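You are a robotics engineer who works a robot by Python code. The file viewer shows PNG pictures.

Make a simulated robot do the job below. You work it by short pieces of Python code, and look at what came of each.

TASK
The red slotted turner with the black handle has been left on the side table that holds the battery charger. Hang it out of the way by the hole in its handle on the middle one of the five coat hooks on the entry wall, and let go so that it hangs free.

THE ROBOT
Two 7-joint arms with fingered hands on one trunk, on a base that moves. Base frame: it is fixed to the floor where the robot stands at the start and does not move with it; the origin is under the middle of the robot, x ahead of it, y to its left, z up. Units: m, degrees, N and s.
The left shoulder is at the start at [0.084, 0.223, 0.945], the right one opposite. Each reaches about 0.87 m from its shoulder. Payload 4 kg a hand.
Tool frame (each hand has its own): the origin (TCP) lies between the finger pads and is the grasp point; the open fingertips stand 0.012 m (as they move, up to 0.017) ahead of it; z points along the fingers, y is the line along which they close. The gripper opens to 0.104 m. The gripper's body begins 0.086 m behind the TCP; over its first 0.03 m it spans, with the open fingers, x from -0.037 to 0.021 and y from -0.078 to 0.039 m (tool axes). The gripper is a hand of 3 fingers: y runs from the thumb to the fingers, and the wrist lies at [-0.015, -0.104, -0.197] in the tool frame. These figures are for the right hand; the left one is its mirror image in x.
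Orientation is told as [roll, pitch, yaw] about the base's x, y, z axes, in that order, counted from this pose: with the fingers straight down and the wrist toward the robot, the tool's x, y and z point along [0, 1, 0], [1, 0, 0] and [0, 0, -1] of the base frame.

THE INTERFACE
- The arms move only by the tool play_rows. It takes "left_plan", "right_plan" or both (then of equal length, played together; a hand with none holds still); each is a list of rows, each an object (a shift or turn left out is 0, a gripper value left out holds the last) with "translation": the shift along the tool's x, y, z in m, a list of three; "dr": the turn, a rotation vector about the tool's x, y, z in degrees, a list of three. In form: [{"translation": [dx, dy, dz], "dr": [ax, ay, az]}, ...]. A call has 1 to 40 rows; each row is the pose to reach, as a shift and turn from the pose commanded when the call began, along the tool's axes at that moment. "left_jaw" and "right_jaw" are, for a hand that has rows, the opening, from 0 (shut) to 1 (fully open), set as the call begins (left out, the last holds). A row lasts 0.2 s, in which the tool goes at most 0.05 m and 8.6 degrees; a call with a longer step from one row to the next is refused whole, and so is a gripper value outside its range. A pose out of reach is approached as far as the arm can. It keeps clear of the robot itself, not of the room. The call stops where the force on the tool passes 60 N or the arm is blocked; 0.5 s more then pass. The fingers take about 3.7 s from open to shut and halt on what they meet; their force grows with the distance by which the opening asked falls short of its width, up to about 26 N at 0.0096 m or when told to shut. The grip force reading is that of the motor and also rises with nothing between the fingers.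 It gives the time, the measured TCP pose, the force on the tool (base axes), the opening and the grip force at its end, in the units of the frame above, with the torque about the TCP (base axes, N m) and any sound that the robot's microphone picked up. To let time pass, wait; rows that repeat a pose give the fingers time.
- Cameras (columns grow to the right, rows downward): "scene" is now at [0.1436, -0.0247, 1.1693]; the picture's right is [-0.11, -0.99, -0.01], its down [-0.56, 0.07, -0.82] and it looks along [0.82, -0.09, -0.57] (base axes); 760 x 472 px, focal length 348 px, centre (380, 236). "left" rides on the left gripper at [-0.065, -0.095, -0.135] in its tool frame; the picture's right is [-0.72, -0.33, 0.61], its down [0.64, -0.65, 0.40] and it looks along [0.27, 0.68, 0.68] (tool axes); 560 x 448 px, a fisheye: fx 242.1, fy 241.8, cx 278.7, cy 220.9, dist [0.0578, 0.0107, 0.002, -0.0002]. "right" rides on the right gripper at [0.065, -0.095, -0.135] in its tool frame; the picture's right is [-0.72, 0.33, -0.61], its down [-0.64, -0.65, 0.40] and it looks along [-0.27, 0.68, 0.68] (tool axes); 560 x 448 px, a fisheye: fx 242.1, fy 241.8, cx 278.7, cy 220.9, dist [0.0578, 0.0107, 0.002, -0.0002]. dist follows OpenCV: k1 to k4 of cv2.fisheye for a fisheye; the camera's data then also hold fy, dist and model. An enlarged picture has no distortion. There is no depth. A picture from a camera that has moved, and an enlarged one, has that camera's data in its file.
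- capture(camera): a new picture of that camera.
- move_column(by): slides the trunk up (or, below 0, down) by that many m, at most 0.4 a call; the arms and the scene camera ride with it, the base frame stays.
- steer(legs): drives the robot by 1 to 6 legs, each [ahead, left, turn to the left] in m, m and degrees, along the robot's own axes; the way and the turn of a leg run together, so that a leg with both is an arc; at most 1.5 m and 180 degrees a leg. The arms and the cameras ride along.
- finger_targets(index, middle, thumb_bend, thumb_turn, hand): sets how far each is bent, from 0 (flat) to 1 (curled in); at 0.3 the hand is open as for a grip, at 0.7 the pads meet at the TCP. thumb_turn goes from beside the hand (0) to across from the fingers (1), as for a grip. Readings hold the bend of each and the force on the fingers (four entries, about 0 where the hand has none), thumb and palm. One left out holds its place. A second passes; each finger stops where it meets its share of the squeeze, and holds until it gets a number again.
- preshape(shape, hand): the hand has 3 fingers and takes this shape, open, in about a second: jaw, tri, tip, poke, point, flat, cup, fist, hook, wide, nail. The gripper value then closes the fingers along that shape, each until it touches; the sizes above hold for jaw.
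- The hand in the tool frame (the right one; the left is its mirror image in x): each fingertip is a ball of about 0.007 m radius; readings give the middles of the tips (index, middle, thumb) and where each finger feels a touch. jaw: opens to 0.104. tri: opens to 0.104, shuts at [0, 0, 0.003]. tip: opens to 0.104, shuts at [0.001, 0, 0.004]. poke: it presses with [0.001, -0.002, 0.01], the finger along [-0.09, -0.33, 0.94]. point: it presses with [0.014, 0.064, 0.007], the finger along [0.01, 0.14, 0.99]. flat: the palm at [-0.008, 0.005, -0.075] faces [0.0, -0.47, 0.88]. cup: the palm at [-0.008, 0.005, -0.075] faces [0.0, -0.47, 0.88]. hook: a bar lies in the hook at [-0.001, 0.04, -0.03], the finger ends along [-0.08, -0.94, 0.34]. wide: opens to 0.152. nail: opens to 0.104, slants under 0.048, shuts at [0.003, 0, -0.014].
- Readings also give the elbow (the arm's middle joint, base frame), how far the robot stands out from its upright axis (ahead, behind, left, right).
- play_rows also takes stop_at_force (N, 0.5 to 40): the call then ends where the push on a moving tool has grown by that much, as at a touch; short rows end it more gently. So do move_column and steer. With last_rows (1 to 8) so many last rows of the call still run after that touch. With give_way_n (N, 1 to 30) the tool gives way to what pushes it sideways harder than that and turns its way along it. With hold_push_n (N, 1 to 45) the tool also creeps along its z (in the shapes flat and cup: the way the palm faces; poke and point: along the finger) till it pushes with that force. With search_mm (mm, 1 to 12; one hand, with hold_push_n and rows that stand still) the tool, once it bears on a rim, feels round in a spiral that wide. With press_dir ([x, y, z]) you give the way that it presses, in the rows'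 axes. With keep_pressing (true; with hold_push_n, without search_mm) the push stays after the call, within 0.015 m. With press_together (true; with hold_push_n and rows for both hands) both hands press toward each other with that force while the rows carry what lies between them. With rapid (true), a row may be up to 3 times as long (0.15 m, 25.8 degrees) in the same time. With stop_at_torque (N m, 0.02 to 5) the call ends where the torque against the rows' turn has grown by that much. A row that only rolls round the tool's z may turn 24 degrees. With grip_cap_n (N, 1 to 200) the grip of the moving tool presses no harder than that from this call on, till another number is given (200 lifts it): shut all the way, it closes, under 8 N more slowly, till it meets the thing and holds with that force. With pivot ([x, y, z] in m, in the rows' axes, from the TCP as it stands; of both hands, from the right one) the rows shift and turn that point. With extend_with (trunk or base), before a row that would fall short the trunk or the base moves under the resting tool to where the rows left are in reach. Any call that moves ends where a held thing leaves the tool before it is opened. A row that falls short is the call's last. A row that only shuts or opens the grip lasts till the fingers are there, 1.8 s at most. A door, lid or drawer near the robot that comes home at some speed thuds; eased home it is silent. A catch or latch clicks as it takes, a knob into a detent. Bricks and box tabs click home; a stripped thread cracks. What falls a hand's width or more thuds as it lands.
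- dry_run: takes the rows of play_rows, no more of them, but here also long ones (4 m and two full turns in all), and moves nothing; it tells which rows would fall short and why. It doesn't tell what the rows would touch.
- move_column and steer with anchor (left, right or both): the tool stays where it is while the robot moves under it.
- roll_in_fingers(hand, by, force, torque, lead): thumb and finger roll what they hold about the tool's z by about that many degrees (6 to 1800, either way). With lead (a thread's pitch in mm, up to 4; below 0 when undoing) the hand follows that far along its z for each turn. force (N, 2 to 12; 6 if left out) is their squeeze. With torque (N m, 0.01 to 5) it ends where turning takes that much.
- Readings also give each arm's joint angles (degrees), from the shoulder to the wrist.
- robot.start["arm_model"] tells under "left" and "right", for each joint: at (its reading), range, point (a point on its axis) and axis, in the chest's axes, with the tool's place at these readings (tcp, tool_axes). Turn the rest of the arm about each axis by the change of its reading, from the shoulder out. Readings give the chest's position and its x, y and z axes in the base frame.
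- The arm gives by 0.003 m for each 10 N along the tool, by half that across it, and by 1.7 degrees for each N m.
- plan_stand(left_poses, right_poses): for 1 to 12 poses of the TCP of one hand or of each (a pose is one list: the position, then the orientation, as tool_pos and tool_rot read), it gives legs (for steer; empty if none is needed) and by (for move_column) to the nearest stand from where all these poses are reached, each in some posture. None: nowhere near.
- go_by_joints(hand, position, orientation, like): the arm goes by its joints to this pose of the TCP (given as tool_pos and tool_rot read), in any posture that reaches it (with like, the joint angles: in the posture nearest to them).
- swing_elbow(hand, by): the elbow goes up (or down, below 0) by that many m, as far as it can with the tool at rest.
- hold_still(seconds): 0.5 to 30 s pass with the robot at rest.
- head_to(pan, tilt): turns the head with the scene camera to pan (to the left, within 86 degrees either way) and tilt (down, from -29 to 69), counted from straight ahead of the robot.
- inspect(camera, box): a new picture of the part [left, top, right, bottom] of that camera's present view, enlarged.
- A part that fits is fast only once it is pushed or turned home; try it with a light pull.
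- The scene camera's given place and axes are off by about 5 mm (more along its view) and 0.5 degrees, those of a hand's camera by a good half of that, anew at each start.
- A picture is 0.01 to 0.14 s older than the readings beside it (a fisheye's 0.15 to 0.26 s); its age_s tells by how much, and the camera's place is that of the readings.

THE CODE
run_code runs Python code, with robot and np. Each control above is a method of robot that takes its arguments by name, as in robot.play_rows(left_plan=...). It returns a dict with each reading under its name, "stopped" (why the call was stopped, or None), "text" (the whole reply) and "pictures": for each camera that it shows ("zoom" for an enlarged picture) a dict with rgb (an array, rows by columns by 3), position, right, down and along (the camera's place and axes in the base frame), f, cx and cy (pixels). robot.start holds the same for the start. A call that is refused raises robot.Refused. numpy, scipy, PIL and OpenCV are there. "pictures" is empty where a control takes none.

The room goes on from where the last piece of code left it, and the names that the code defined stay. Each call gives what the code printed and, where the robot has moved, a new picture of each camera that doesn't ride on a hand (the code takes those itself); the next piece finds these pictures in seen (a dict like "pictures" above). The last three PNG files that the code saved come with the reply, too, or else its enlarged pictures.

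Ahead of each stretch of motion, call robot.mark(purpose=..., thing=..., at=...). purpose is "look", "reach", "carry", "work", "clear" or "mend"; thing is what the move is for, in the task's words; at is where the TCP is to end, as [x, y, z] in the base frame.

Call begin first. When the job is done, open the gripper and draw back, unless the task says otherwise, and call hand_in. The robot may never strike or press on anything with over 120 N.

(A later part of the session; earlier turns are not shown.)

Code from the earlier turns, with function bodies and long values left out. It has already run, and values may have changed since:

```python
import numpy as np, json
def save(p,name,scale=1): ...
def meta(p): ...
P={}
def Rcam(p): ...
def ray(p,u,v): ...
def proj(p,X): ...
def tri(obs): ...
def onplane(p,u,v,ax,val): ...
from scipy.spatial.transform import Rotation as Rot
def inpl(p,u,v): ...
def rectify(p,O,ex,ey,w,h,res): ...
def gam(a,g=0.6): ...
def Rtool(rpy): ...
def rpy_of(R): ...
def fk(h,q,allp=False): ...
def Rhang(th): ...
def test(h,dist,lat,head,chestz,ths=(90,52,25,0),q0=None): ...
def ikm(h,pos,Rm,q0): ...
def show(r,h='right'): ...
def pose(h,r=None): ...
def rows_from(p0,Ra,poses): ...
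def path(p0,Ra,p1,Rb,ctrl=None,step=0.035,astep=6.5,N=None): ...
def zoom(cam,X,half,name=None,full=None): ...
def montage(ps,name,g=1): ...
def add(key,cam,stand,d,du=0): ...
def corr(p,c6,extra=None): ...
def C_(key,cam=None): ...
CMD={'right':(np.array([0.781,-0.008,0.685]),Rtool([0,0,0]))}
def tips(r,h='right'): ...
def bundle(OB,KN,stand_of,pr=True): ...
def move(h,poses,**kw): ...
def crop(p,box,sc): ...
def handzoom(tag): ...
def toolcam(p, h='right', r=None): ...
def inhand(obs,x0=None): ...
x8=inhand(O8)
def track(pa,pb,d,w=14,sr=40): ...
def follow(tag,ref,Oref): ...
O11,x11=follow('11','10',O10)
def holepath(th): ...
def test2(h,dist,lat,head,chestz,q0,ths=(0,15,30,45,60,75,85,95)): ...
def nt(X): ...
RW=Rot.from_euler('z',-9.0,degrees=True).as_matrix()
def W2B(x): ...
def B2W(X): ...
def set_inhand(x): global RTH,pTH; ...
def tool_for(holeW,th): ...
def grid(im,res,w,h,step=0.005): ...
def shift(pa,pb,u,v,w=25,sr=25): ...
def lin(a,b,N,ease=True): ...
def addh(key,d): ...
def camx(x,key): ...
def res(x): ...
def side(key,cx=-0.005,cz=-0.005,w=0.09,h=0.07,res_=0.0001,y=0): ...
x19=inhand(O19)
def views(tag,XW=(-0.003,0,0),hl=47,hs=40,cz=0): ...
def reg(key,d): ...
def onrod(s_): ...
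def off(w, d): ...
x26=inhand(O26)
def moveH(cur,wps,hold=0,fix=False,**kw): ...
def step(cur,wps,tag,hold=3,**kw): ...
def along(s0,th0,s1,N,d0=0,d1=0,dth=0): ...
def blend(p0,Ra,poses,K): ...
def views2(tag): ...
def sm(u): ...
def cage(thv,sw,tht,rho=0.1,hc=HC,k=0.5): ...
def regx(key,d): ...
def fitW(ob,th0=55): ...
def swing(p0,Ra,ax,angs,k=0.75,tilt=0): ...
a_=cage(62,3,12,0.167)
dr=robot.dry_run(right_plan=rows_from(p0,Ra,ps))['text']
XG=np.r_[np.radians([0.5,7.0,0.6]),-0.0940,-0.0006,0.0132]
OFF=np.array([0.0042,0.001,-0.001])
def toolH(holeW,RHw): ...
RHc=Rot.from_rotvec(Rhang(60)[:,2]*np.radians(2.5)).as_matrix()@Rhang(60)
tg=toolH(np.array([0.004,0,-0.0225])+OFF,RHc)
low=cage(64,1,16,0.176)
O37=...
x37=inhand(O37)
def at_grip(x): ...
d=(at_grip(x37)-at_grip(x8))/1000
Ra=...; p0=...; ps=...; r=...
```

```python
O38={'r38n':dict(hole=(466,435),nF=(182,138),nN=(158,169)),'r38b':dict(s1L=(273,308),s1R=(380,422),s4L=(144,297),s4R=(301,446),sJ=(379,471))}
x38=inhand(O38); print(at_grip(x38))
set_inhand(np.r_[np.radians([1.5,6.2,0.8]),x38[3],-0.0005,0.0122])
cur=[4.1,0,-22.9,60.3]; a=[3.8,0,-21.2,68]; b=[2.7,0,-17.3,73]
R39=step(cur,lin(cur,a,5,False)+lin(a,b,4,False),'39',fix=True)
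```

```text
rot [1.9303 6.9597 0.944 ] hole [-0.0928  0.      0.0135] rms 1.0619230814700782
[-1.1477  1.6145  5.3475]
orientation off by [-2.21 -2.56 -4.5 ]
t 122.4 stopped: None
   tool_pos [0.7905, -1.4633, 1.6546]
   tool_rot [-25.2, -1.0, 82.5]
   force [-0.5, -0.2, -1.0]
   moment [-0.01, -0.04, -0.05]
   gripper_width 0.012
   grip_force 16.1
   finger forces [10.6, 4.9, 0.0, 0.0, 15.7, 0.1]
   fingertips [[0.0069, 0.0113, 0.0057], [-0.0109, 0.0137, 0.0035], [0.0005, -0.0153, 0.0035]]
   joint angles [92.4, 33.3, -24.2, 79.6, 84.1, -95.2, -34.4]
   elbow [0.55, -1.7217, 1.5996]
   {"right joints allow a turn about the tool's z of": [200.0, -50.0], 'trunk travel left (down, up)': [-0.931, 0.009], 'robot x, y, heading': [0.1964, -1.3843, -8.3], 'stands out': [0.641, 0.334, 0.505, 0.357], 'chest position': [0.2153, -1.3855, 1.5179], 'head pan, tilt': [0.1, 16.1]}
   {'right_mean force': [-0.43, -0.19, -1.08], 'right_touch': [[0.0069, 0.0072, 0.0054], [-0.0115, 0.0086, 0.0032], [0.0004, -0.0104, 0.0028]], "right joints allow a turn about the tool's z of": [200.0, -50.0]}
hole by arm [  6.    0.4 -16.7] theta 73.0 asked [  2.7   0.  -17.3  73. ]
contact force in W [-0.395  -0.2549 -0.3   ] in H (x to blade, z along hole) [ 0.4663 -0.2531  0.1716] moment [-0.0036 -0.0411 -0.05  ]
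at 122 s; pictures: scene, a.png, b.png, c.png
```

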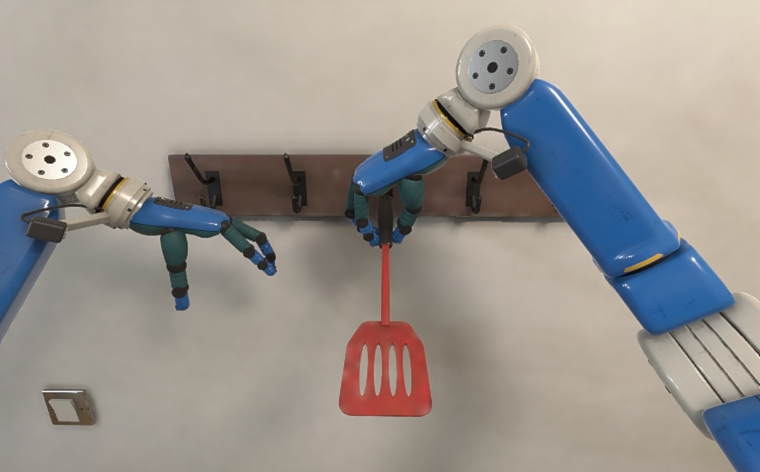

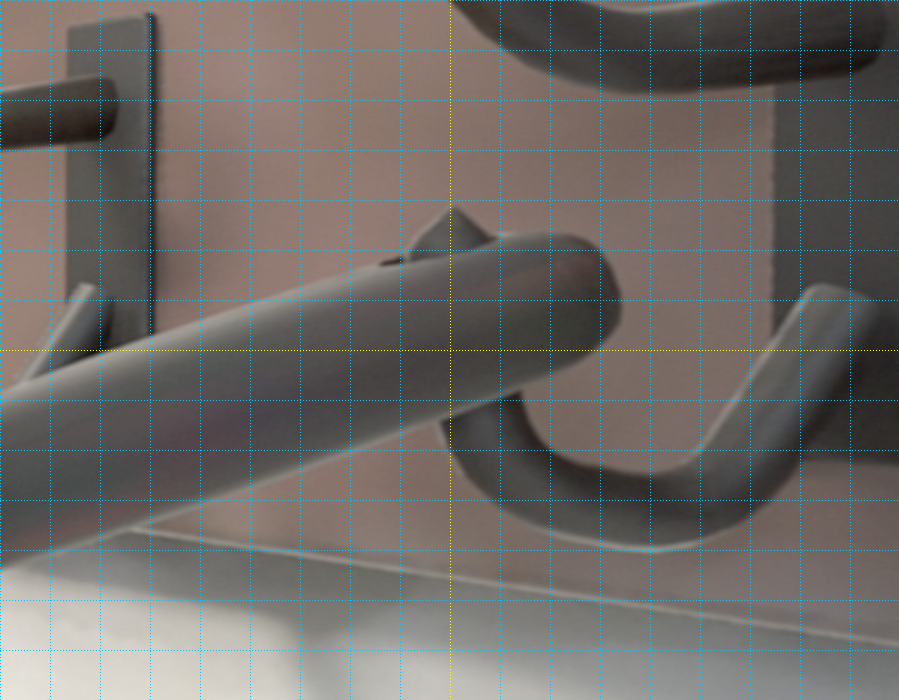

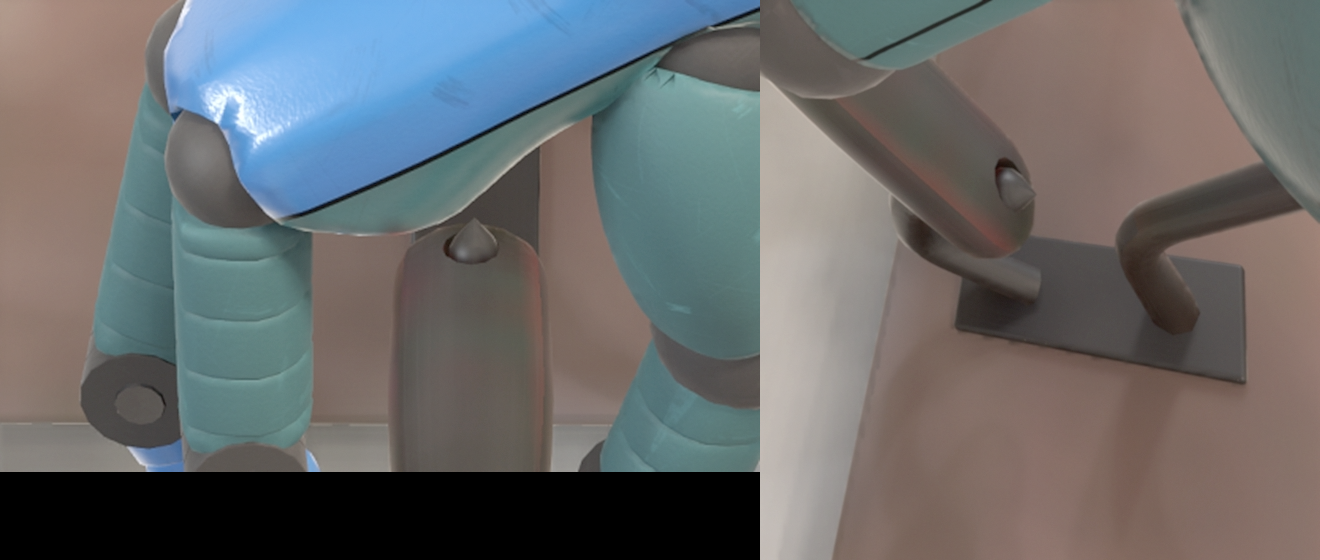

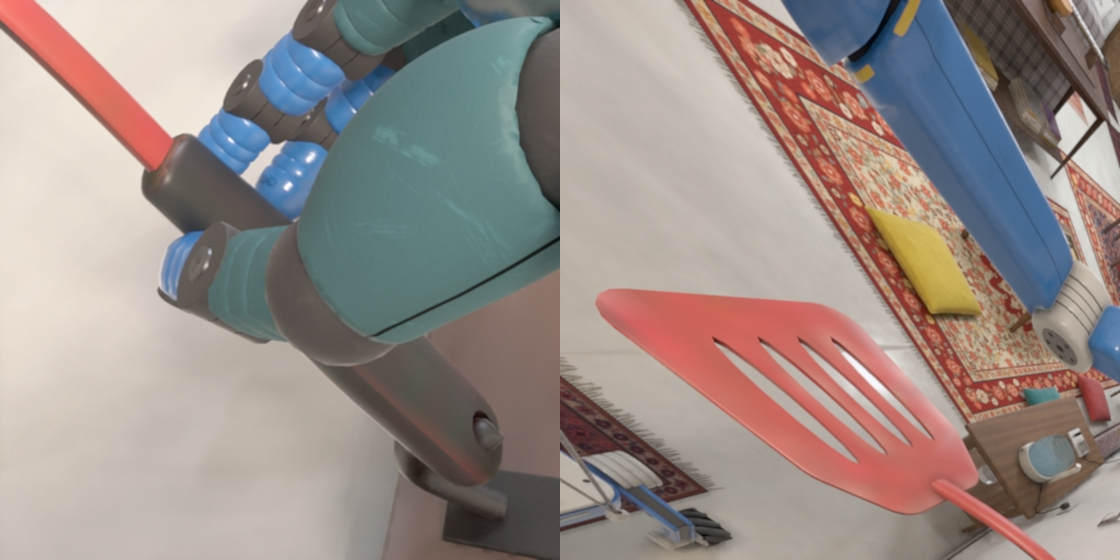

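```python
O39={'r39n':dict(hole=(484,430),nF=(175,140),nN=(153,172)),'r39b':dict(s1L=(270,336),s1R=(377,441),s4L=(152,337),s4R=(299,465),sJ=(374,484))}
x39=inhand(O39); print(at_grip(x39))
set_inhand(x39)
cur=[1.0,0.3,-12.0,70.5]; tgt=[1.0,-2.0,-12.3,73.5]
R40=step(cur,lin(cur,tgt,3,False),'40')
```

```text
rot [1.7989 3.2897 0.4382] hole [-0.0932  0.0011  0.0084] rms 1.4597598423769358
[-1.2232  1.8073  6.0944]
orientation off by [-0.47 -0.41  0.38]
t 123.7 stopped: None
   tool_pos [0.7881, -1.4648, 1.6576]
   tool_rot [-22.2, -1.0, 82.3]
   force [-0.6, -0.1, -1.1]
   moment [-0.01, -0.05, 0.0]
   gripper_width 0.012
   grip_force 15.6
   finger forces [10.2, 5.3, 0.0, 0.1, 15.7, 0.0]
   fingertips [[0.0069, 0.0113, 0.0057], [-0.0109, 0.0137, 0.0035], [0.0005, -0.0153, 0.0035]]
   joint angles [93.7, 32.8, -24.0, 76.4, 85.7, -97.0, -34.2]
   elbow [0.5479, -1.714, 1.6044]
   {"right joints allow a turn about the tool's z of": [190.0, -50.0], 'trunk travel left (down, up)': [-0.931, 0.009], 'robot x, y, heading': [0.1964, -1.3843, -8.4], 'stands out': [0.641, 0.334, 0.505, 0.352], 'chest position': [0.2153, -1.3859, 1.5173], 'head pan, tilt': [0.1, 16.1]}
   {'right_mean force': [0.14, 0.0, -0.75], 'right_touch': [[0.0075, 0.0079, 0.0038], [-0.0121, 0.0096, 0.003], [-0.0001, -0.0116, 0.003]], "right joints allow a turn about the tool's z of": [190.0, -50.0]}
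hole by arm [  4.1  -0.2 -14.6] theta 73.1 asked [  1.   -2.  -12.3  73.5]
contact force in W [0.1383 0.0219 0.03  ] in H (x to blade, z along hole) [-0.1412  0.021   0.0113] moment [-0.0021 -0.0509  0.    ]
at 124 s; pictures: scene, a.png, b.png, c.png
```

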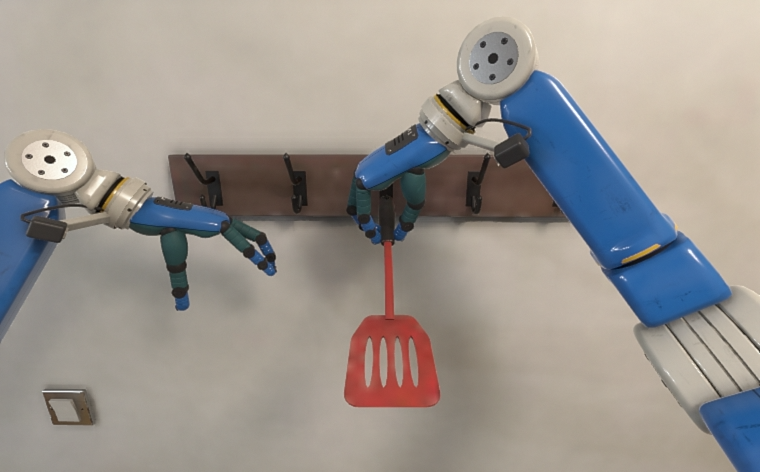

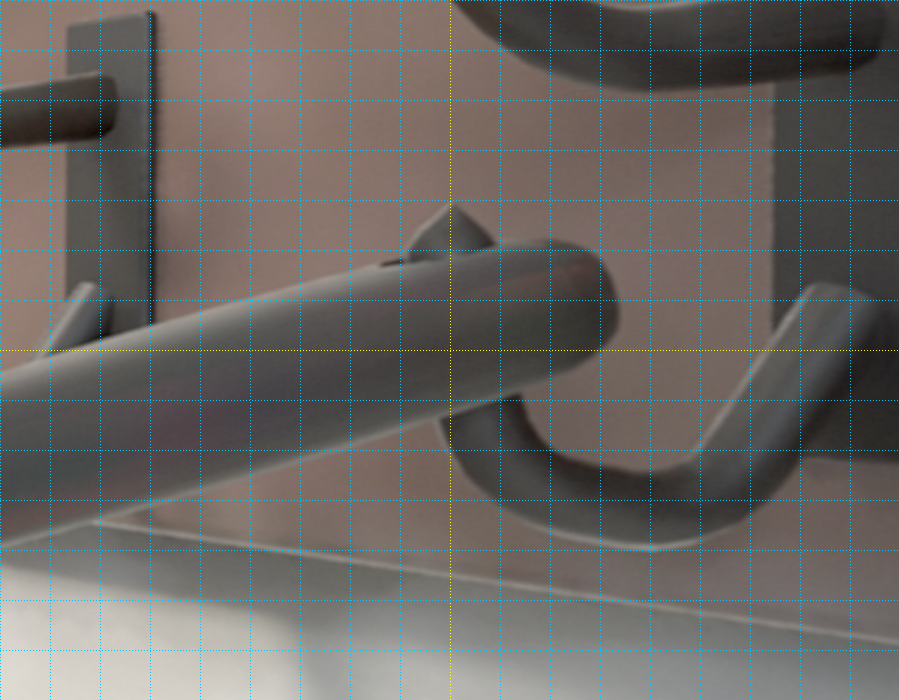

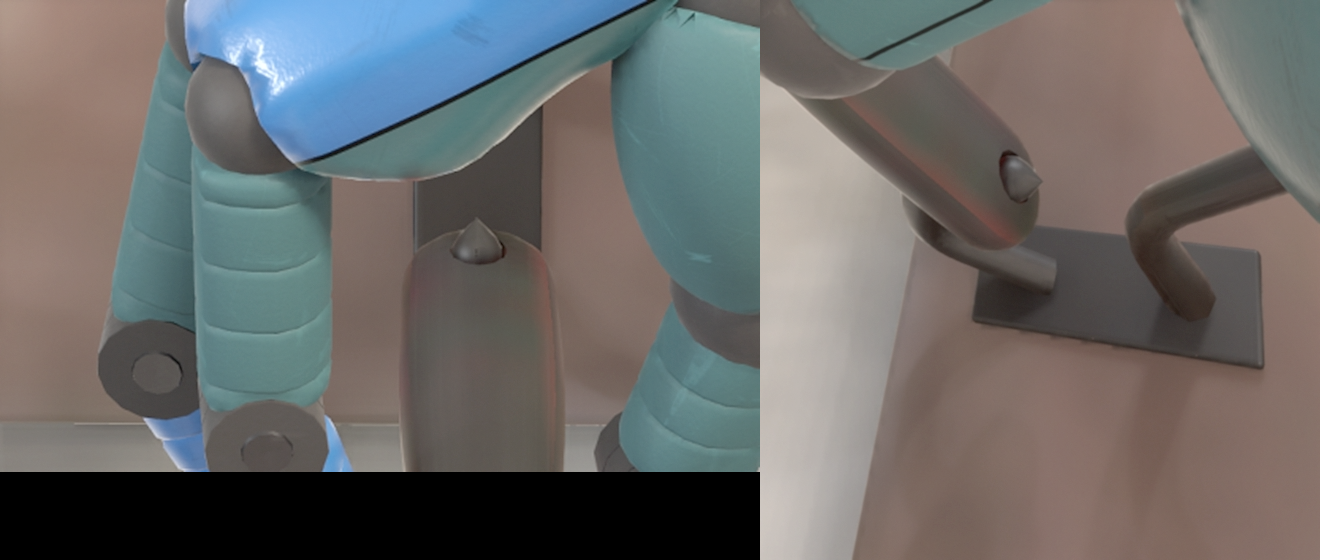

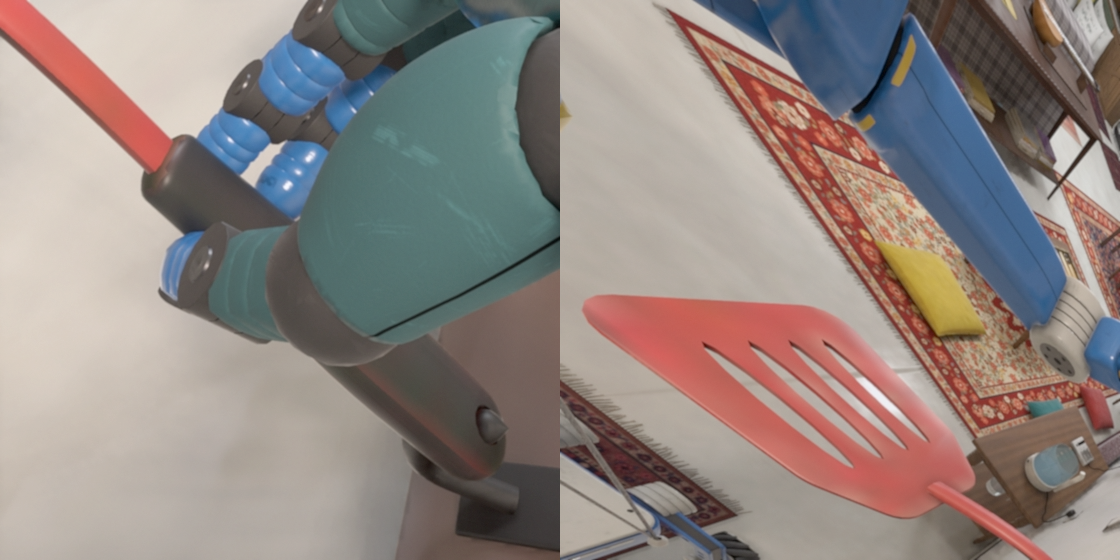

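```python
O40={'r40n':dict(hole=(488.5,425),nF=(174.5,141.5),nN=(152.5,174)),'r40b':dict(s1L=(261,339),s1R=(373,445),s4L=(140,341),s4R=(295,470),sJ=(371,488))}
x40=inhand(O40); print(at_grip(x40), at_grip(x26))
for a_,b_ in(('38','39'),('39','40')):
    print([shift(P['r'+a_+'n'],P['r'+b_+'n'],*uv,w=22,sr=14).round(2) for uv in((165,160),(195,265),(240,110),(290,170))])
montage([crop(P['r'+k+'n'],(120,90,330,320),2) for k in('23','26','38','40')],'a.png',.7)
pp=zoom('left',W2B([-0.085,0,-0.04]),47,'l40g'); ps_=zoom('scene',W2B([-0.085,0,-0.04]),30,'s40g'); montage([pp,ps_],'b.png',.7)
```

```text
rot [ 2.5571  2.8721 -0.5462] hole [-0.0935  0.0026  0.0076] rms 1.7124875859973323
[-1.4808  1.697   5.9199] [-2.5909  0.907   5.233 ]
[array([-4.53,  2.17,  0.95]), array([ 1.16, -1.53,  0.87]), array([-2.65, -1.65,  0.93]), array([-9.31, 10.71,  0.66])]
[array([-0.7 ,  1.86,  0.99]), array([ 0.65, -0.04,  0.99]), array([-0.19,  0.03,  1.  ]), array([-0.13, -0.59,  0.98])]
at 124 s; pictures: a.png, b.png
```

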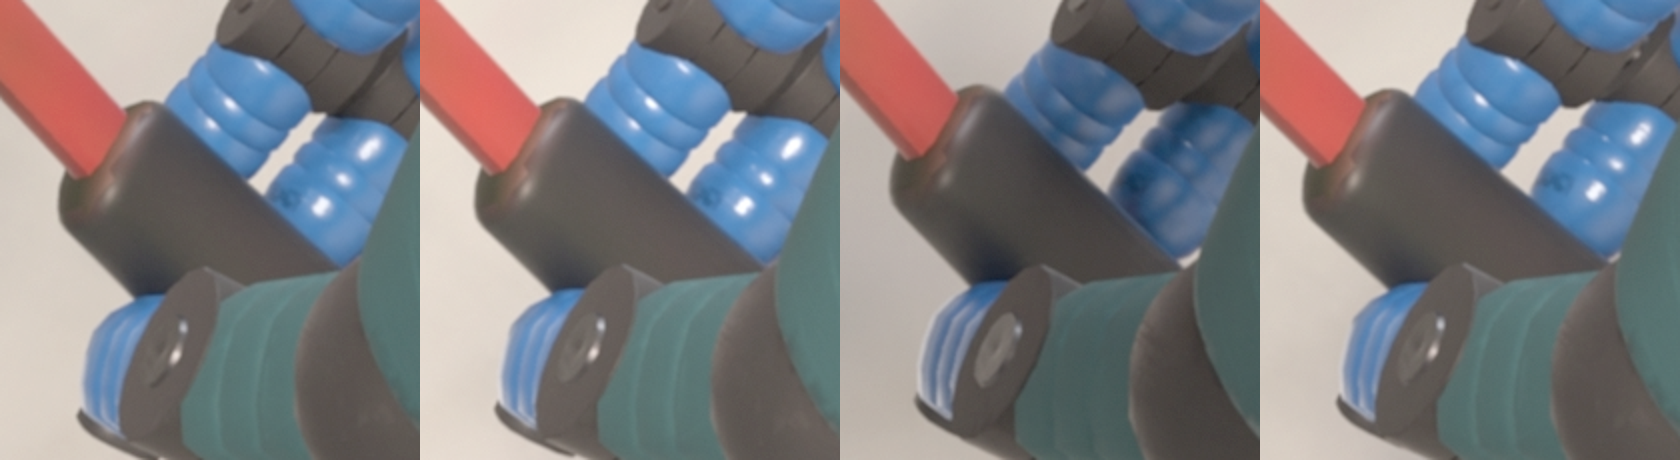

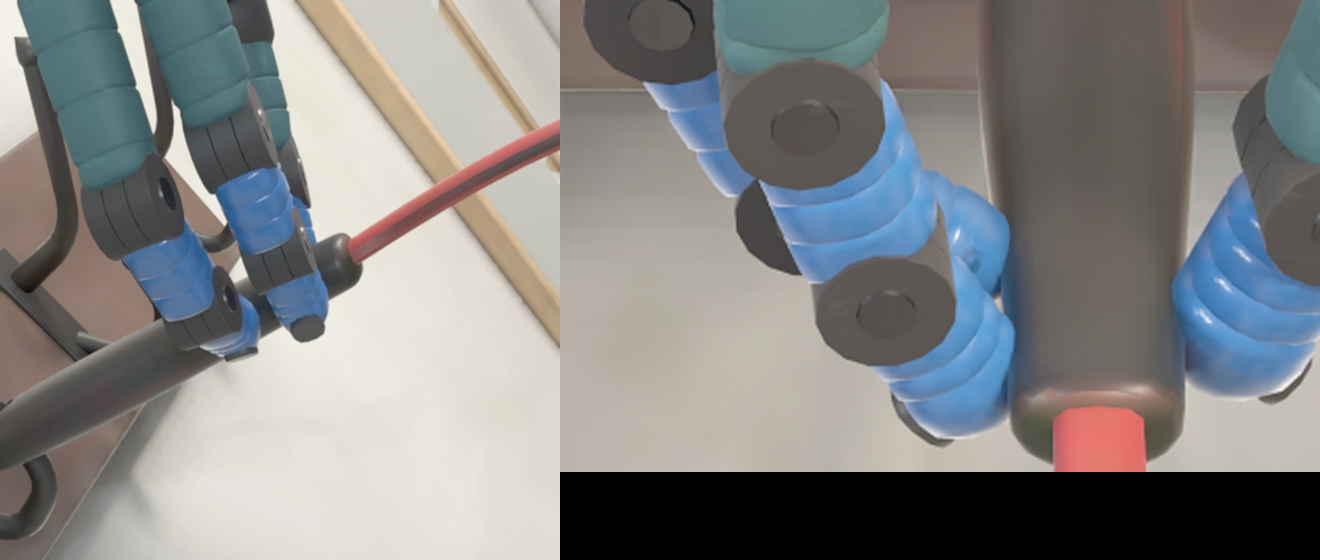

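```python
set_inhand(x40)
cur=[1.0,-0.3,-12.6,73.2]
R41=step(cur,[cur],'41',hold=5,grip_cap_n=21)
print([shift(P['r40n'],P['r41n'],*uv,w=22,sr=14).round(2) for uv in((165,160),(195,265),(240,110),(290,170),(470,440))])
pp=zoom('left',W2B([-0.085,0,-0.04]),47,'l41g'); ps_=zoom('scene',W2B([-0.085,0,-0.04]),30,'s41g'); montage([pp,ps_],'b.png',.7)
```

```text
orientation off by [-1.58 -0.54  0.91]
t 125.0 stopped: None
   tool_pos [0.7883, -1.4652, 1.6575]
   tool_rot [-22.2, -1.2, 82.4]
   force [-0.6, 1.0, -1.1]
   moment [-0.01, -0.06, 0.0]
   gripper_width 0.0114
   grip_force 20.9
   finger forces [15.3, 6.7, 0.0, 0.0, 22.3, 0.1]
   fingertips [[0.0063, 0.0118, 0.0042], [-0.0103, 0.0141, 0.0022], [0.0, -0.0156, 0.0033]]
   joint angles [93.7, 32.8, -24.0, 76.4, 85.7, -97.0, -34.1]
   elbow [0.5479, -1.714, 1.6044]
   {"right joints allow a turn about the tool's z of": [190.0, -50.0], 'trunk travel left (down, up)': [-0.931, 0.009], 'robot x, y, heading': [0.1964, -1.3843, -8.4], 'stands out': [0.641, 0.334, 0.505, 0.353], 'chest position': [0.2154, -1.3861, 1.5173], 'head pan, tilt': [0.1, 16.1]}
   {'right_mean force': [0.18, -0.25, -0.62], 'right_touch': [[0.0071, 0.0082, 0.0037], [-0.0112, 0.0094, 0.0026], [0.0003, -0.0105, 0.0037]], "right joints allow a turn about the tool's z of": [190.0, -50.0]}
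hole by arm [  4.3   0.9 -13.8] theta 72.6 asked [  1.   -0.3 -12.6  73.2]
contact force in W [ 0.2169 -0.2188  0.16  ] in H (x to blade, z along hole) [-0.2494 -0.2263 -0.0841] moment [-0.0005 -0.0608  0.    ]
[array([-0.96, -1.2 ,  1.  ]), array([ 0.74, -4.37,  0.99]), array([-1.97, -1.22,  1.  ]), array([-3.13, -2.65,  0.98]), array([-0.9 , -4.77,  0.96])]
at 125 s; pictures: scene, a.png, c.png, b.png
```

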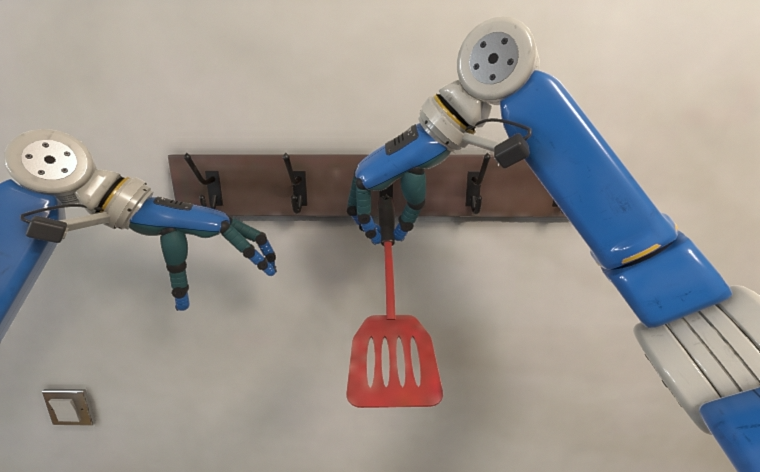

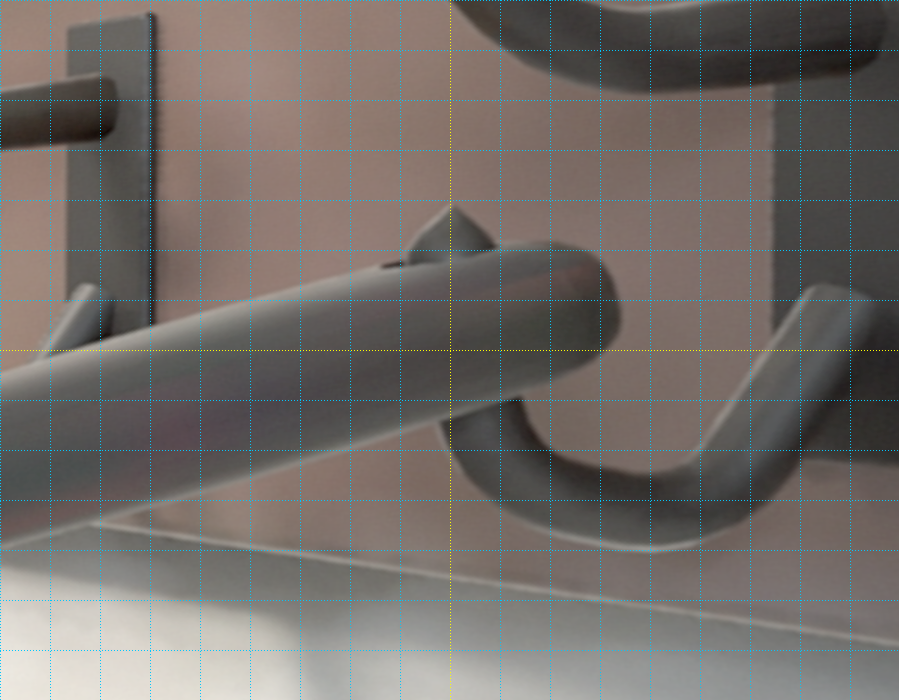

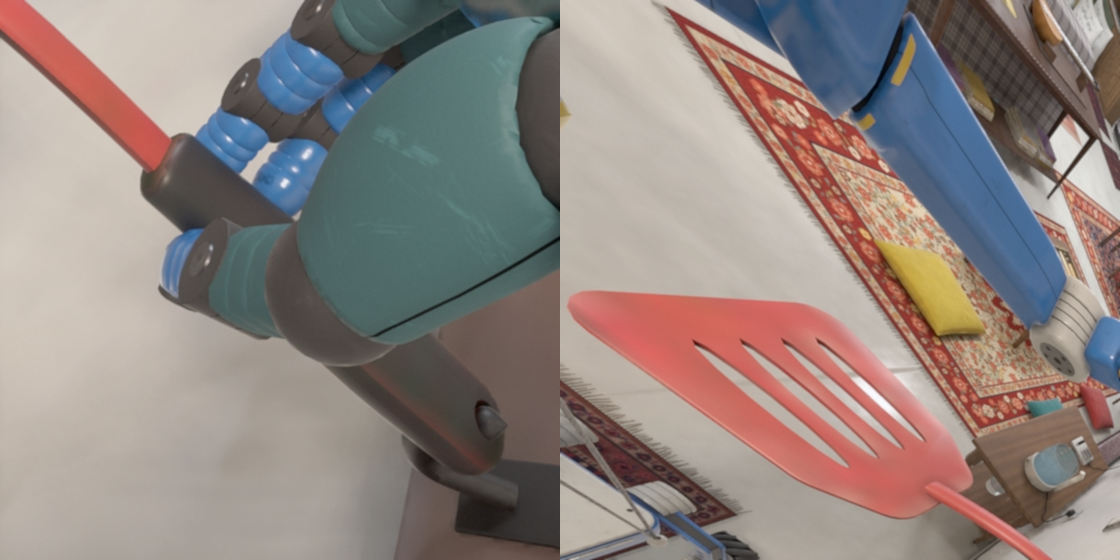

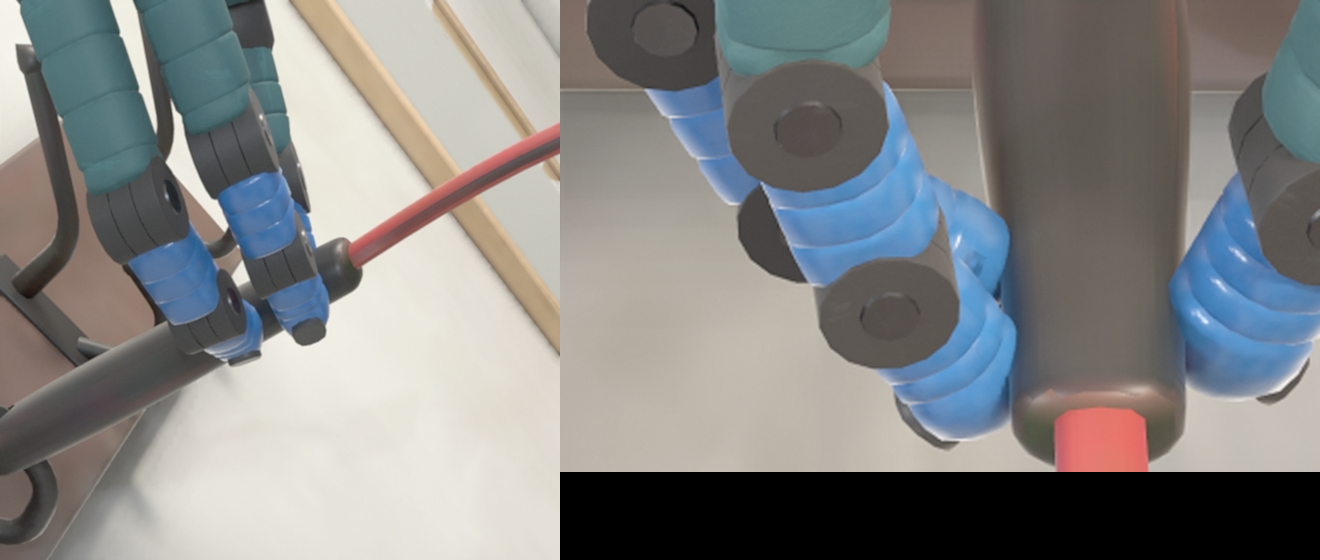

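```python
cur=[1.0,0,-12.6,73.0]; tgt=[2.5,0,-17.5,61.5]
robot.mark(purpose='mend',thing='red slotted turner',at=tool_for(np.array(tgt[:3])/1000,tgt[3])[0].tolist())
r=moveH(cur,lin(cur,[2.3,0,-17,69],3,False)+lin([2.3,0,-17,69],tgt,3,False),hold=1)
r=move('right',[CMD['right']]*5,right_jaw=0.36); R42=r
views2('42'); montage([P['r42n'],P['r42b']],'b.png',.75)
```

```text
orientation off by [-1.38 -0.34  1.01]
t 127.1 stopped: None
   tool_pos [0.7969, -1.4643, 1.6369]
   tool_rot [-33.3, -0.8, 83.2]
   force [-2.2, 0.1, -2.3]
   moment [-0.05, -0.02, 0.1]
   gripper_width 0.0113
   grip_force 20.5
   finger forces [14.9, 6.3, 0.1, 0.0, 20.0, 0.0]
   fingertips [[0.0036, 0.0123, 0.0039], [-0.0107, 0.0137, 0.0032], [0.0, -0.0156, 0.0033]]
   joint angles [87.4, 35.2, -24.6, 88.6, 79.4, -90.3, -36.1]
   elbow [0.5481, -1.7375, 1.5747]
   {"right joints allow a turn about the tool's z of": [210.0, -120.0], 'trunk travel left (down, up)': [-0.931, 0.009], 'robot x, y, heading': [0.1963, -1.3843, -8.3], 'stands out': [0.641, 0.334, 0.505, 0.374], 'chest position': [0.215, -1.3842, 1.5186], 'head pan, tilt': [0.1, 16.1]}
   {'right_touch': [[0.005, 0.0091, 0.0036], [-0.0109, 0.0081, 0.0034], [-0.0002, -0.0108, 0.0025]], "right joints allow a turn about the tool's z of": [210.0, -120.0]}
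t 129.0 stopped: None
   tool_pos [0.7962, -1.4659, 1.6368]
   tool_rot [-33.3, -0.8, 83.0]
   force [0.1, -0.8, -0.8]
   moment [-0.04, 0.02, -0.03]
   gripper_width 0.0377
   grip_force 0.0
   finger forces [0.1, 0.1, 0.0, 0.0, 0.0, 0.0]
   fingertips [[0.0056, 0.0253, 0.0037], [-0.0111, 0.0255, 0.0023], [0.0002, -0.0267, 0.0034]]
   joint angles [87.3, 35.3, -24.6, 88.7, 79.3, -90.3, -35.9]
   elbow [0.5474, -1.7387, 1.5733]
   {"right joints allow a turn about the tool's z of": [210.0, -120.0], 'trunk travel left (down, up)': [-0.931, 0.009], 'robot x, y, heading': [0.1964, -1.3843, -8.3], 'stands out': [0.641, 0.334, 0.505, 0.375], 'chest position': [0.2158, -1.3858, 1.5179], 'head pan, tilt': [0.1, 16.1]}
   {'right_mean force': [0.14, 0.2, -0.31], "right joints allow a turn about the tool's z of": [210.0, -120.0]}
at 129 s; pictures: scene, a.png, c.png, b.png
```

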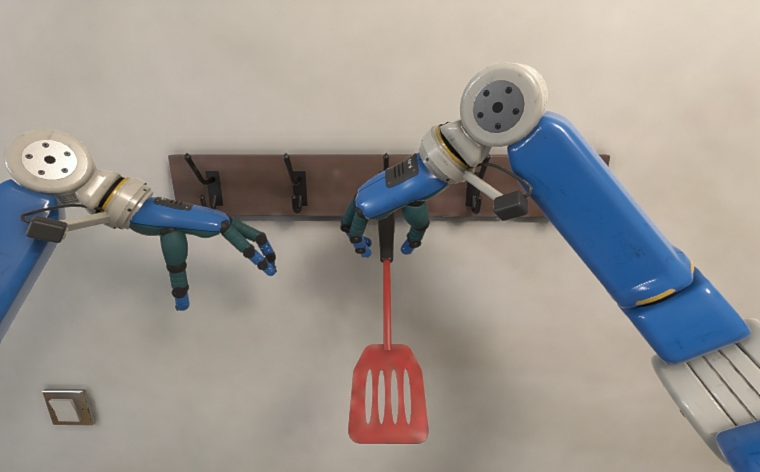

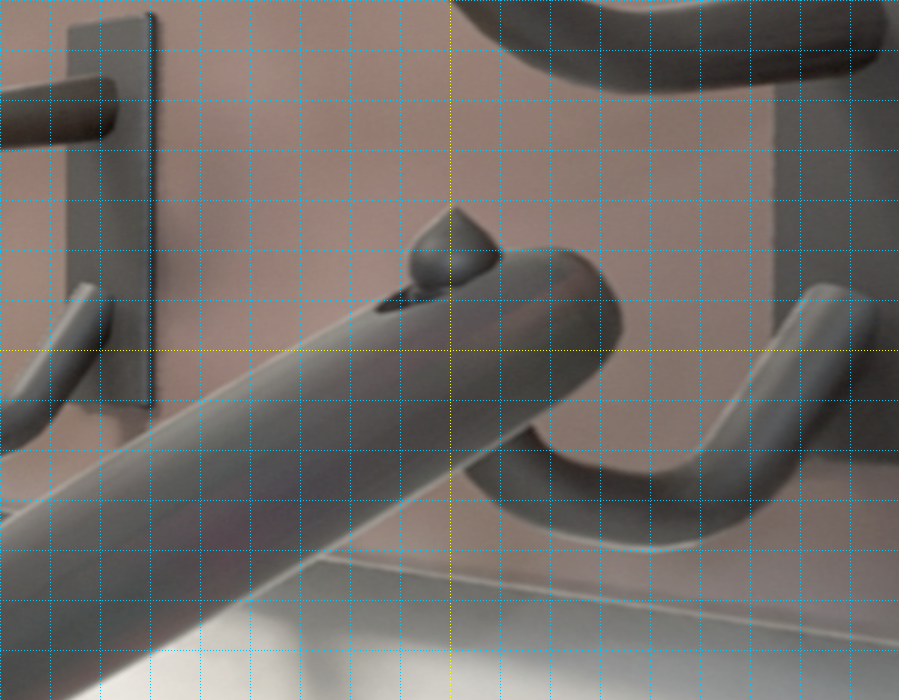

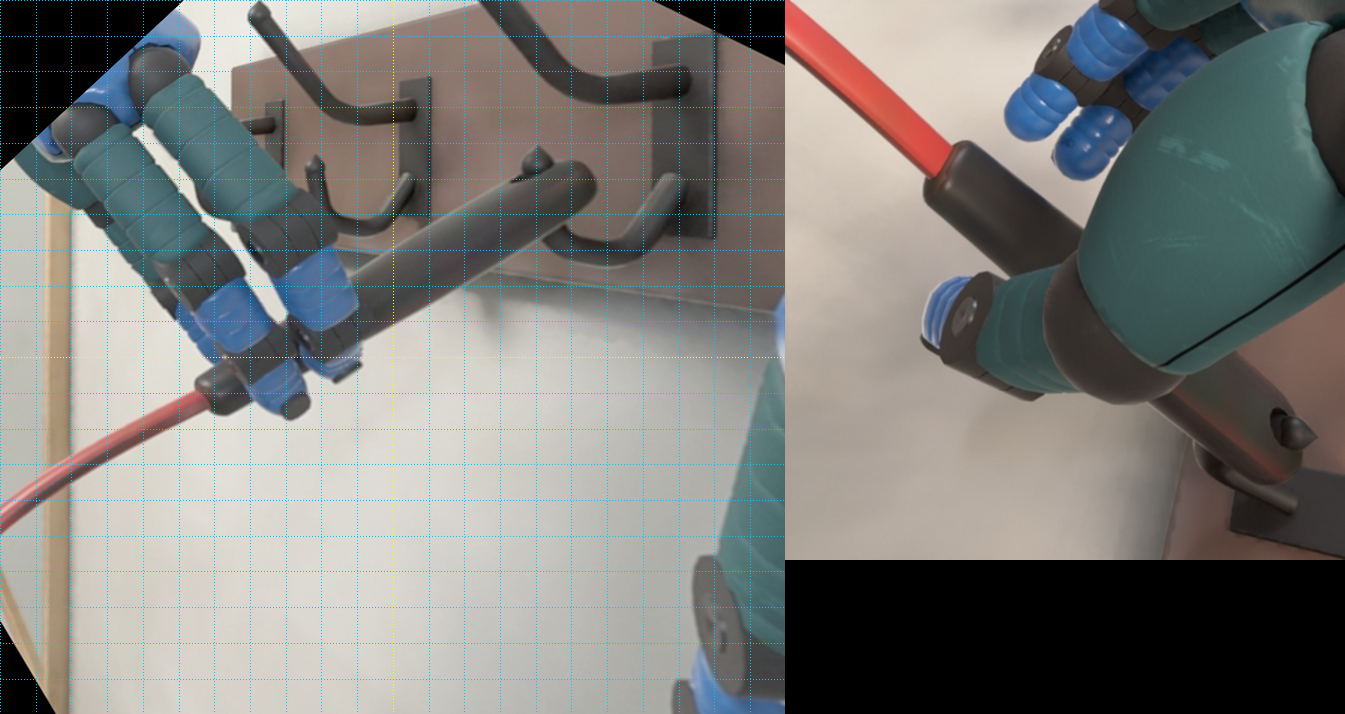

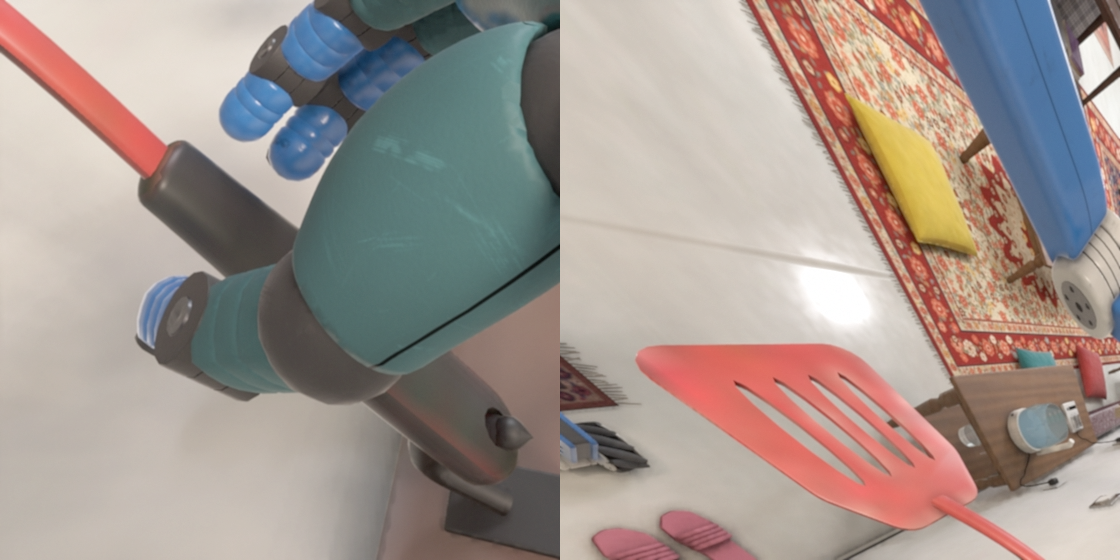

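```python
O42={'r42n':dict(hole=(498,427),nF=(168,147),nN=(149,179)),'r42b':dict(s1L=(277,372),s1R=(378,459),s4L=(172,380),s4R=(308,488),sJ=(375,499))}
x42=inhand(O42); print(at_grip(x42))
def regrip_pose(xnow,rot_des,grip_des):
    Rd=Rot.from_rotvec(np.radians(rot_des)).as_matrix(); Rn=Rot.from_rotvec(xnow[:3]).as_matrix()
    dR=Rn@Rd.T; dp=at_grip(xnow)/1000-dR@(np.array(grip_des)/1000); p0,Ra=CMD['right']; print(dp,np.degrees(Rot.from_matrix(dR).as_rotvec()))
    return p0+Ra@dp,Ra@dR
CMD['right']=pose('right')
tg=regrip_pose(x42,[1,7,-1.0],[-3.2,0.8,4.2])
robot.mark(purpose='mend',thing='red slotted turner',at=tg[0].tolist())
r=move('right',path(*CMD['right'],*tg,N=4)+[tg],right_jaw=0.5,grip_cap_n=16)
r=move('right',[tg]*8,right_jaw=0.0,grip_cap_n=16); R43=r; print(r['right_bend'])
views2('43'); montage([P['r43n'],P['r43b']],'b.png',.75)
pp=zoom('left',W2B([-0.08,0,-0.055]),47,'l43g'); ps_=zoom('scene',W2B([-0.08,0,-0.055]),30,'s43g'); montage([pp,ps_],'c.png',.7)
```

```text
rot [ 1.8352 -0.4911  0.2888] hole [-0.0945  0.0023  0.0053] rms 1.749501825214676
[-2.4955  2.6328  9.0497]
[0.0012 0.002  0.0053] [ 0.8463 -7.5088  1.172 ]
t 130.1 stopped: None
   tool_pos [0.7985, -1.4643, 1.6317]
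   tool_rot [-40.9, -0.9, 81.2]
   force [0.3, -0.1, 0.2]
   moment [-0.02, -0.03, -0.01]
   gripper_width 0.0498
   grip_force 0.1
   finger forces [0.0, 0.1, 0.0, 0.0, 0.0, 0.1]
   fingertips [[0.0056, 0.0327, 0.0041], [-0.0114, 0.0333, 0.004], [0.0, -0.0339, 0.0025]]
   joint angles [84.8, 36.7, -25.7, 96.1, 73.1, -86.4, -34.2]
   elbow [0.5434, -1.747, 1.5629]
   {"right joints allow a turn about the tool's z of": [110.0, -140.0], 'trunk travel left (down, up)': [-0.931, 0.009], 'robot x, y, heading': [0.1964, -1.3843, -8.3], 'stands out': [0.641, 0.334, 0.505, 0.385], 'chest position': [0.2156, -1.3859, 1.5179], 'head pan, tilt': [0.1, 16.1]}
   {"right joints allow a turn about the tool's z of": [110.0, -140.0]}
t 133.5 stopped: None
   tool_pos [0.7989, -1.4644, 1.6312]
   tool_rot [-40.9, -0.9, 81.2]
   force [-0.5, -0.7, -1.3]
   moment [0.05, 0.03, -0.04]
   gripper_width 0.0108
   grip_force 16.1
   finger forces [10.4, 4.2, 0.1, 0.0, 16.1, 0.0]
   fingertips [[0.007, 0.0092, 0.0047], [-0.0106, 0.0122, 0.0031], [0.0, -0.0172, 0.0026]]
   joint angles [84.7, 36.7, -25.7, 96.1, 73.1, -86.4, -34.2]
   elbow [0.5434, -1.747, 1.5629]
   {"right joints allow a turn about the tool's z of": [110.0, -140.0], 'trunk travel left (down, up)': [-0.931, 0.009], 'robot x, y, heading': [0.1964, -1.3843, -8.3], 'stands out': [0.641, 0.334, 0.505, 0.385], 'chest position': [0.2161, -1.3861, 1.5179], 'head pan, tilt': [0.1, 16.1]}
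   {'right_mean force': [0.01, -0.21, -0.02], 'right_touch': [[0.006, 0.0075, 0.0001], [-0.0118, 0.0086, 0.0043], [-0.0003, -0.0124, 0.0024]], "right joints allow a turn about the tool's z of": [110.0, -140.0]}
[0.68, 0.66, 0.63, 1.0]
at 134 s; pictures: scene, a.png, b.png, c.png
```

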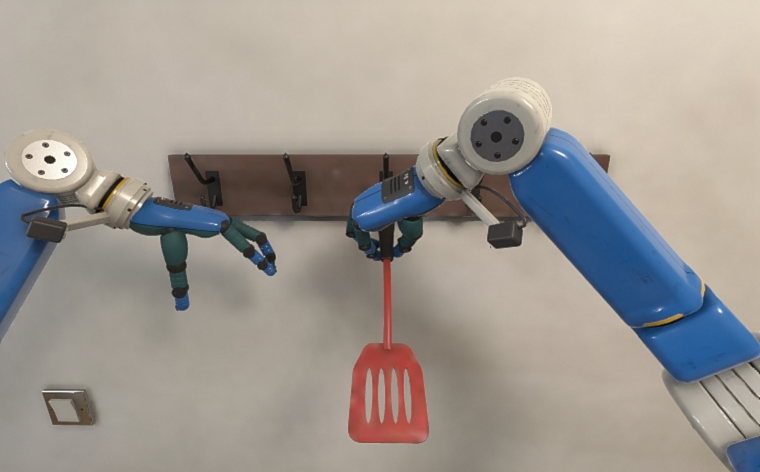

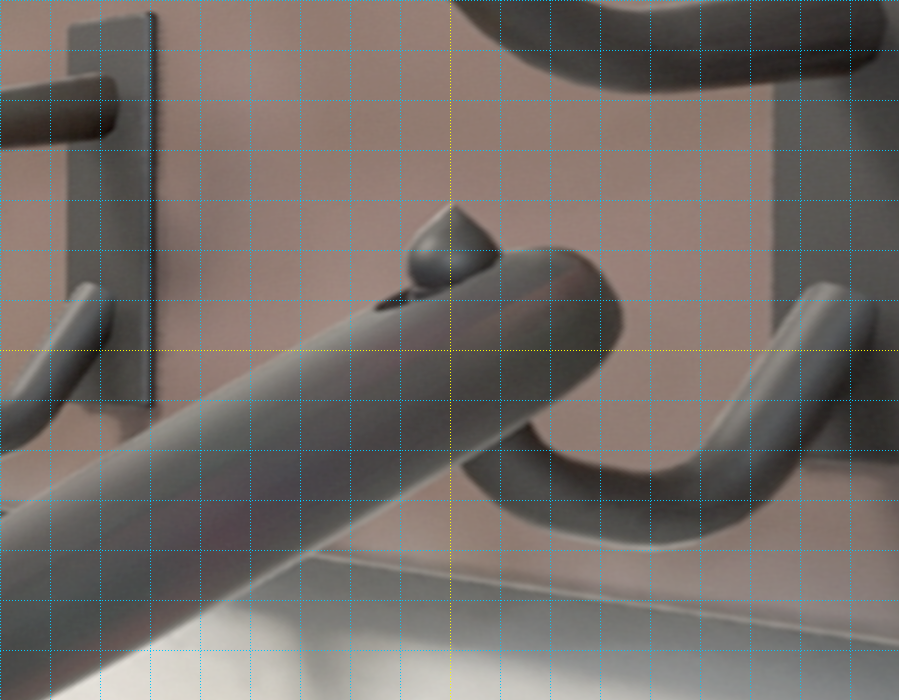

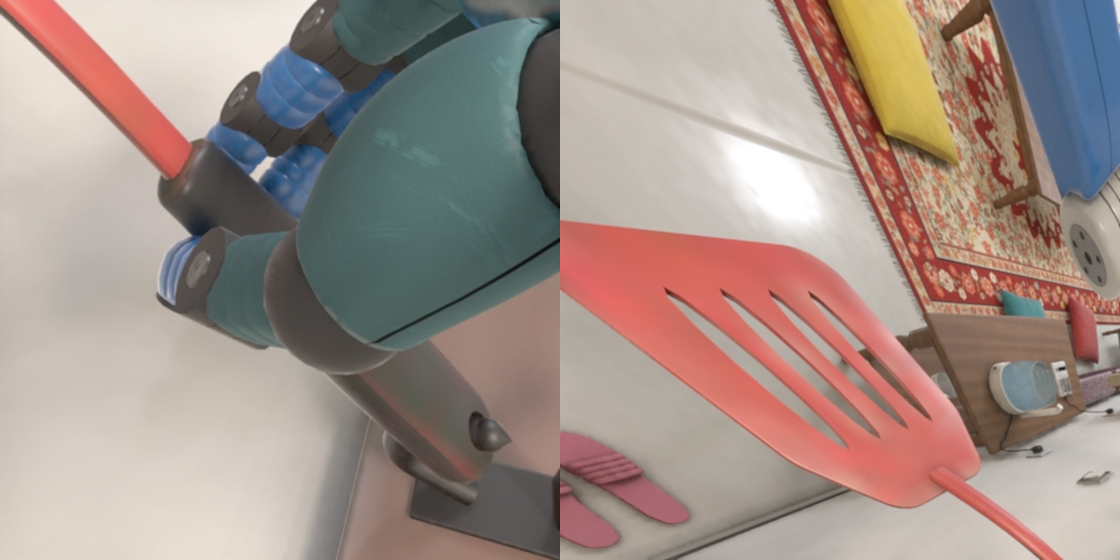

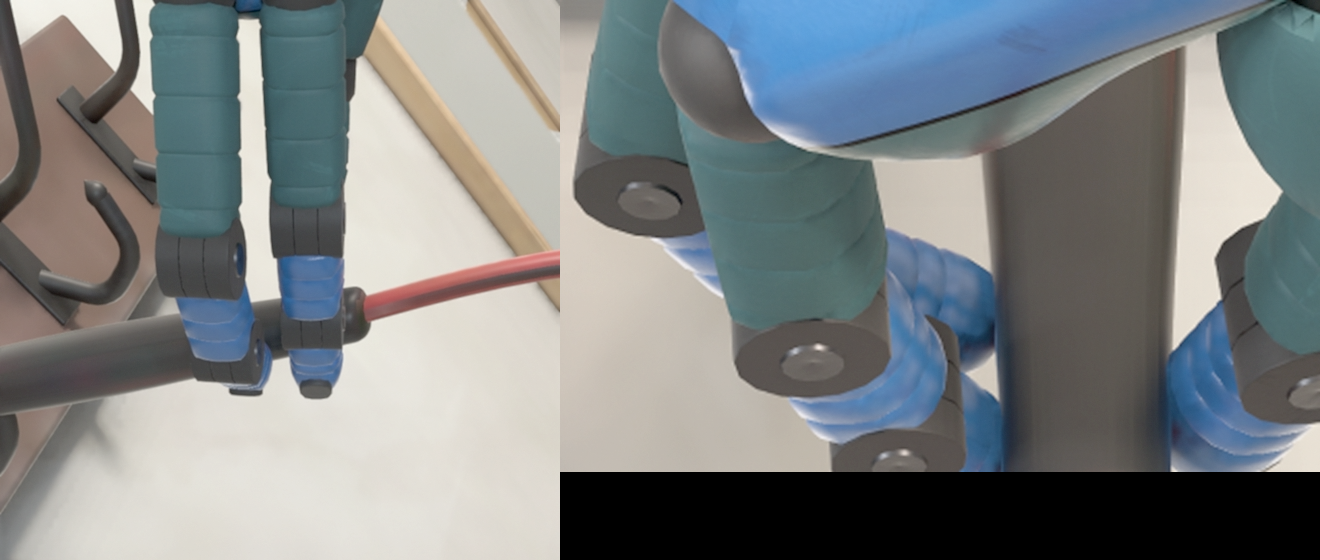

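```python
O43={'r43n':dict(hole=(481,430),nF=(193,145),nN=(169,179)),'r43b':dict(s1L=(248,291),s1R=(374,422),s4L=(103,286),s4R=(290,450),sJ=(374,474))}
x43=inhand(O43); print(at_grip(x43))
xe=x43.copy(); xe[1]-=np.radians(1.5); xe[5]-=0.0025; set_inhand(xe)
cur=[1.6,0,-13.9,60.0]; tgt=[1.6,0,-14.2,73]
R44=step(cur,lin(cur,tgt,7),'44')
pp=zoom('left',W2B([-0.088,0,-0.04]),47,'l44g'); ps_=zoom('scene',W2B([-0.088,0,-0.043]),30,'s44g'); montage([pp,ps_],'b.png',.7)
```

```text
rot [-0.6309  7.6268 -1.188 ] hole [-0.0949  0.0022  0.0113] rms 1.346148658880142
[-3.319   0.2358  2.034 ]
orientation off by [ 0.71 -2.78  1.51]
t 136.0 stopped: None
   tool_pos [0.7894, -1.4631, 1.6506]
   tool_rot [-28.2, -0.7, 81.2]
   force [0.1, -0.4, 0.8]
   moment [-0.02, -0.02, -0.03]
   gripper_width 0.0108
   grip_force 16.3
   finger forces [10.5, 4.9, 0.0, 0.1, 16.3, 0.0]
   fingertips [[0.007, 0.0092, 0.0047], [-0.0106, 0.0122, 0.0031], [0.0, -0.0172, 0.0026]]
   joint angles [90.9, 34.2, -24.4, 83.9, 81.7, -94.0, -32.9]
   elbow [0.5479, -1.7277, 1.589]
   {"right joints allow a turn about the tool's z of": [210.0, -60.0], 'trunk travel left (down, up)': [-0.931, 0.009], 'robot x, y, heading': [0.1964, -1.3843, -8.3], 'stands out': [0.641, 0.334, 0.505, 0.364], 'chest position': [0.2156, -1.3854, 1.5171], 'head pan, tilt': [0.1, 16.1]}
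   {'right_mean force': [0.84, -0.49, -0.49], 'right_touch': [[0.0064, 0.007, 0.0011], [-0.0117, 0.0078, 0.003], [0.0, -0.0121, 0.0023]], "right joints allow a turn about the tool's z of": [210.0, -60.0]}
hole by arm [  3.7   1.2 -11.9] theta 69.9 asked [  1.6   0.  -14.2  73. ]
contact force in W [ 0.9063 -0.3526  0.29  ] in H (x to blade, z along hole) [-0.9433 -0.3729  0.0309] moment [-0.0166 -0.0229 -0.03  ]
at 136 s; pictures: scene, a.png, c.png, b.png
```

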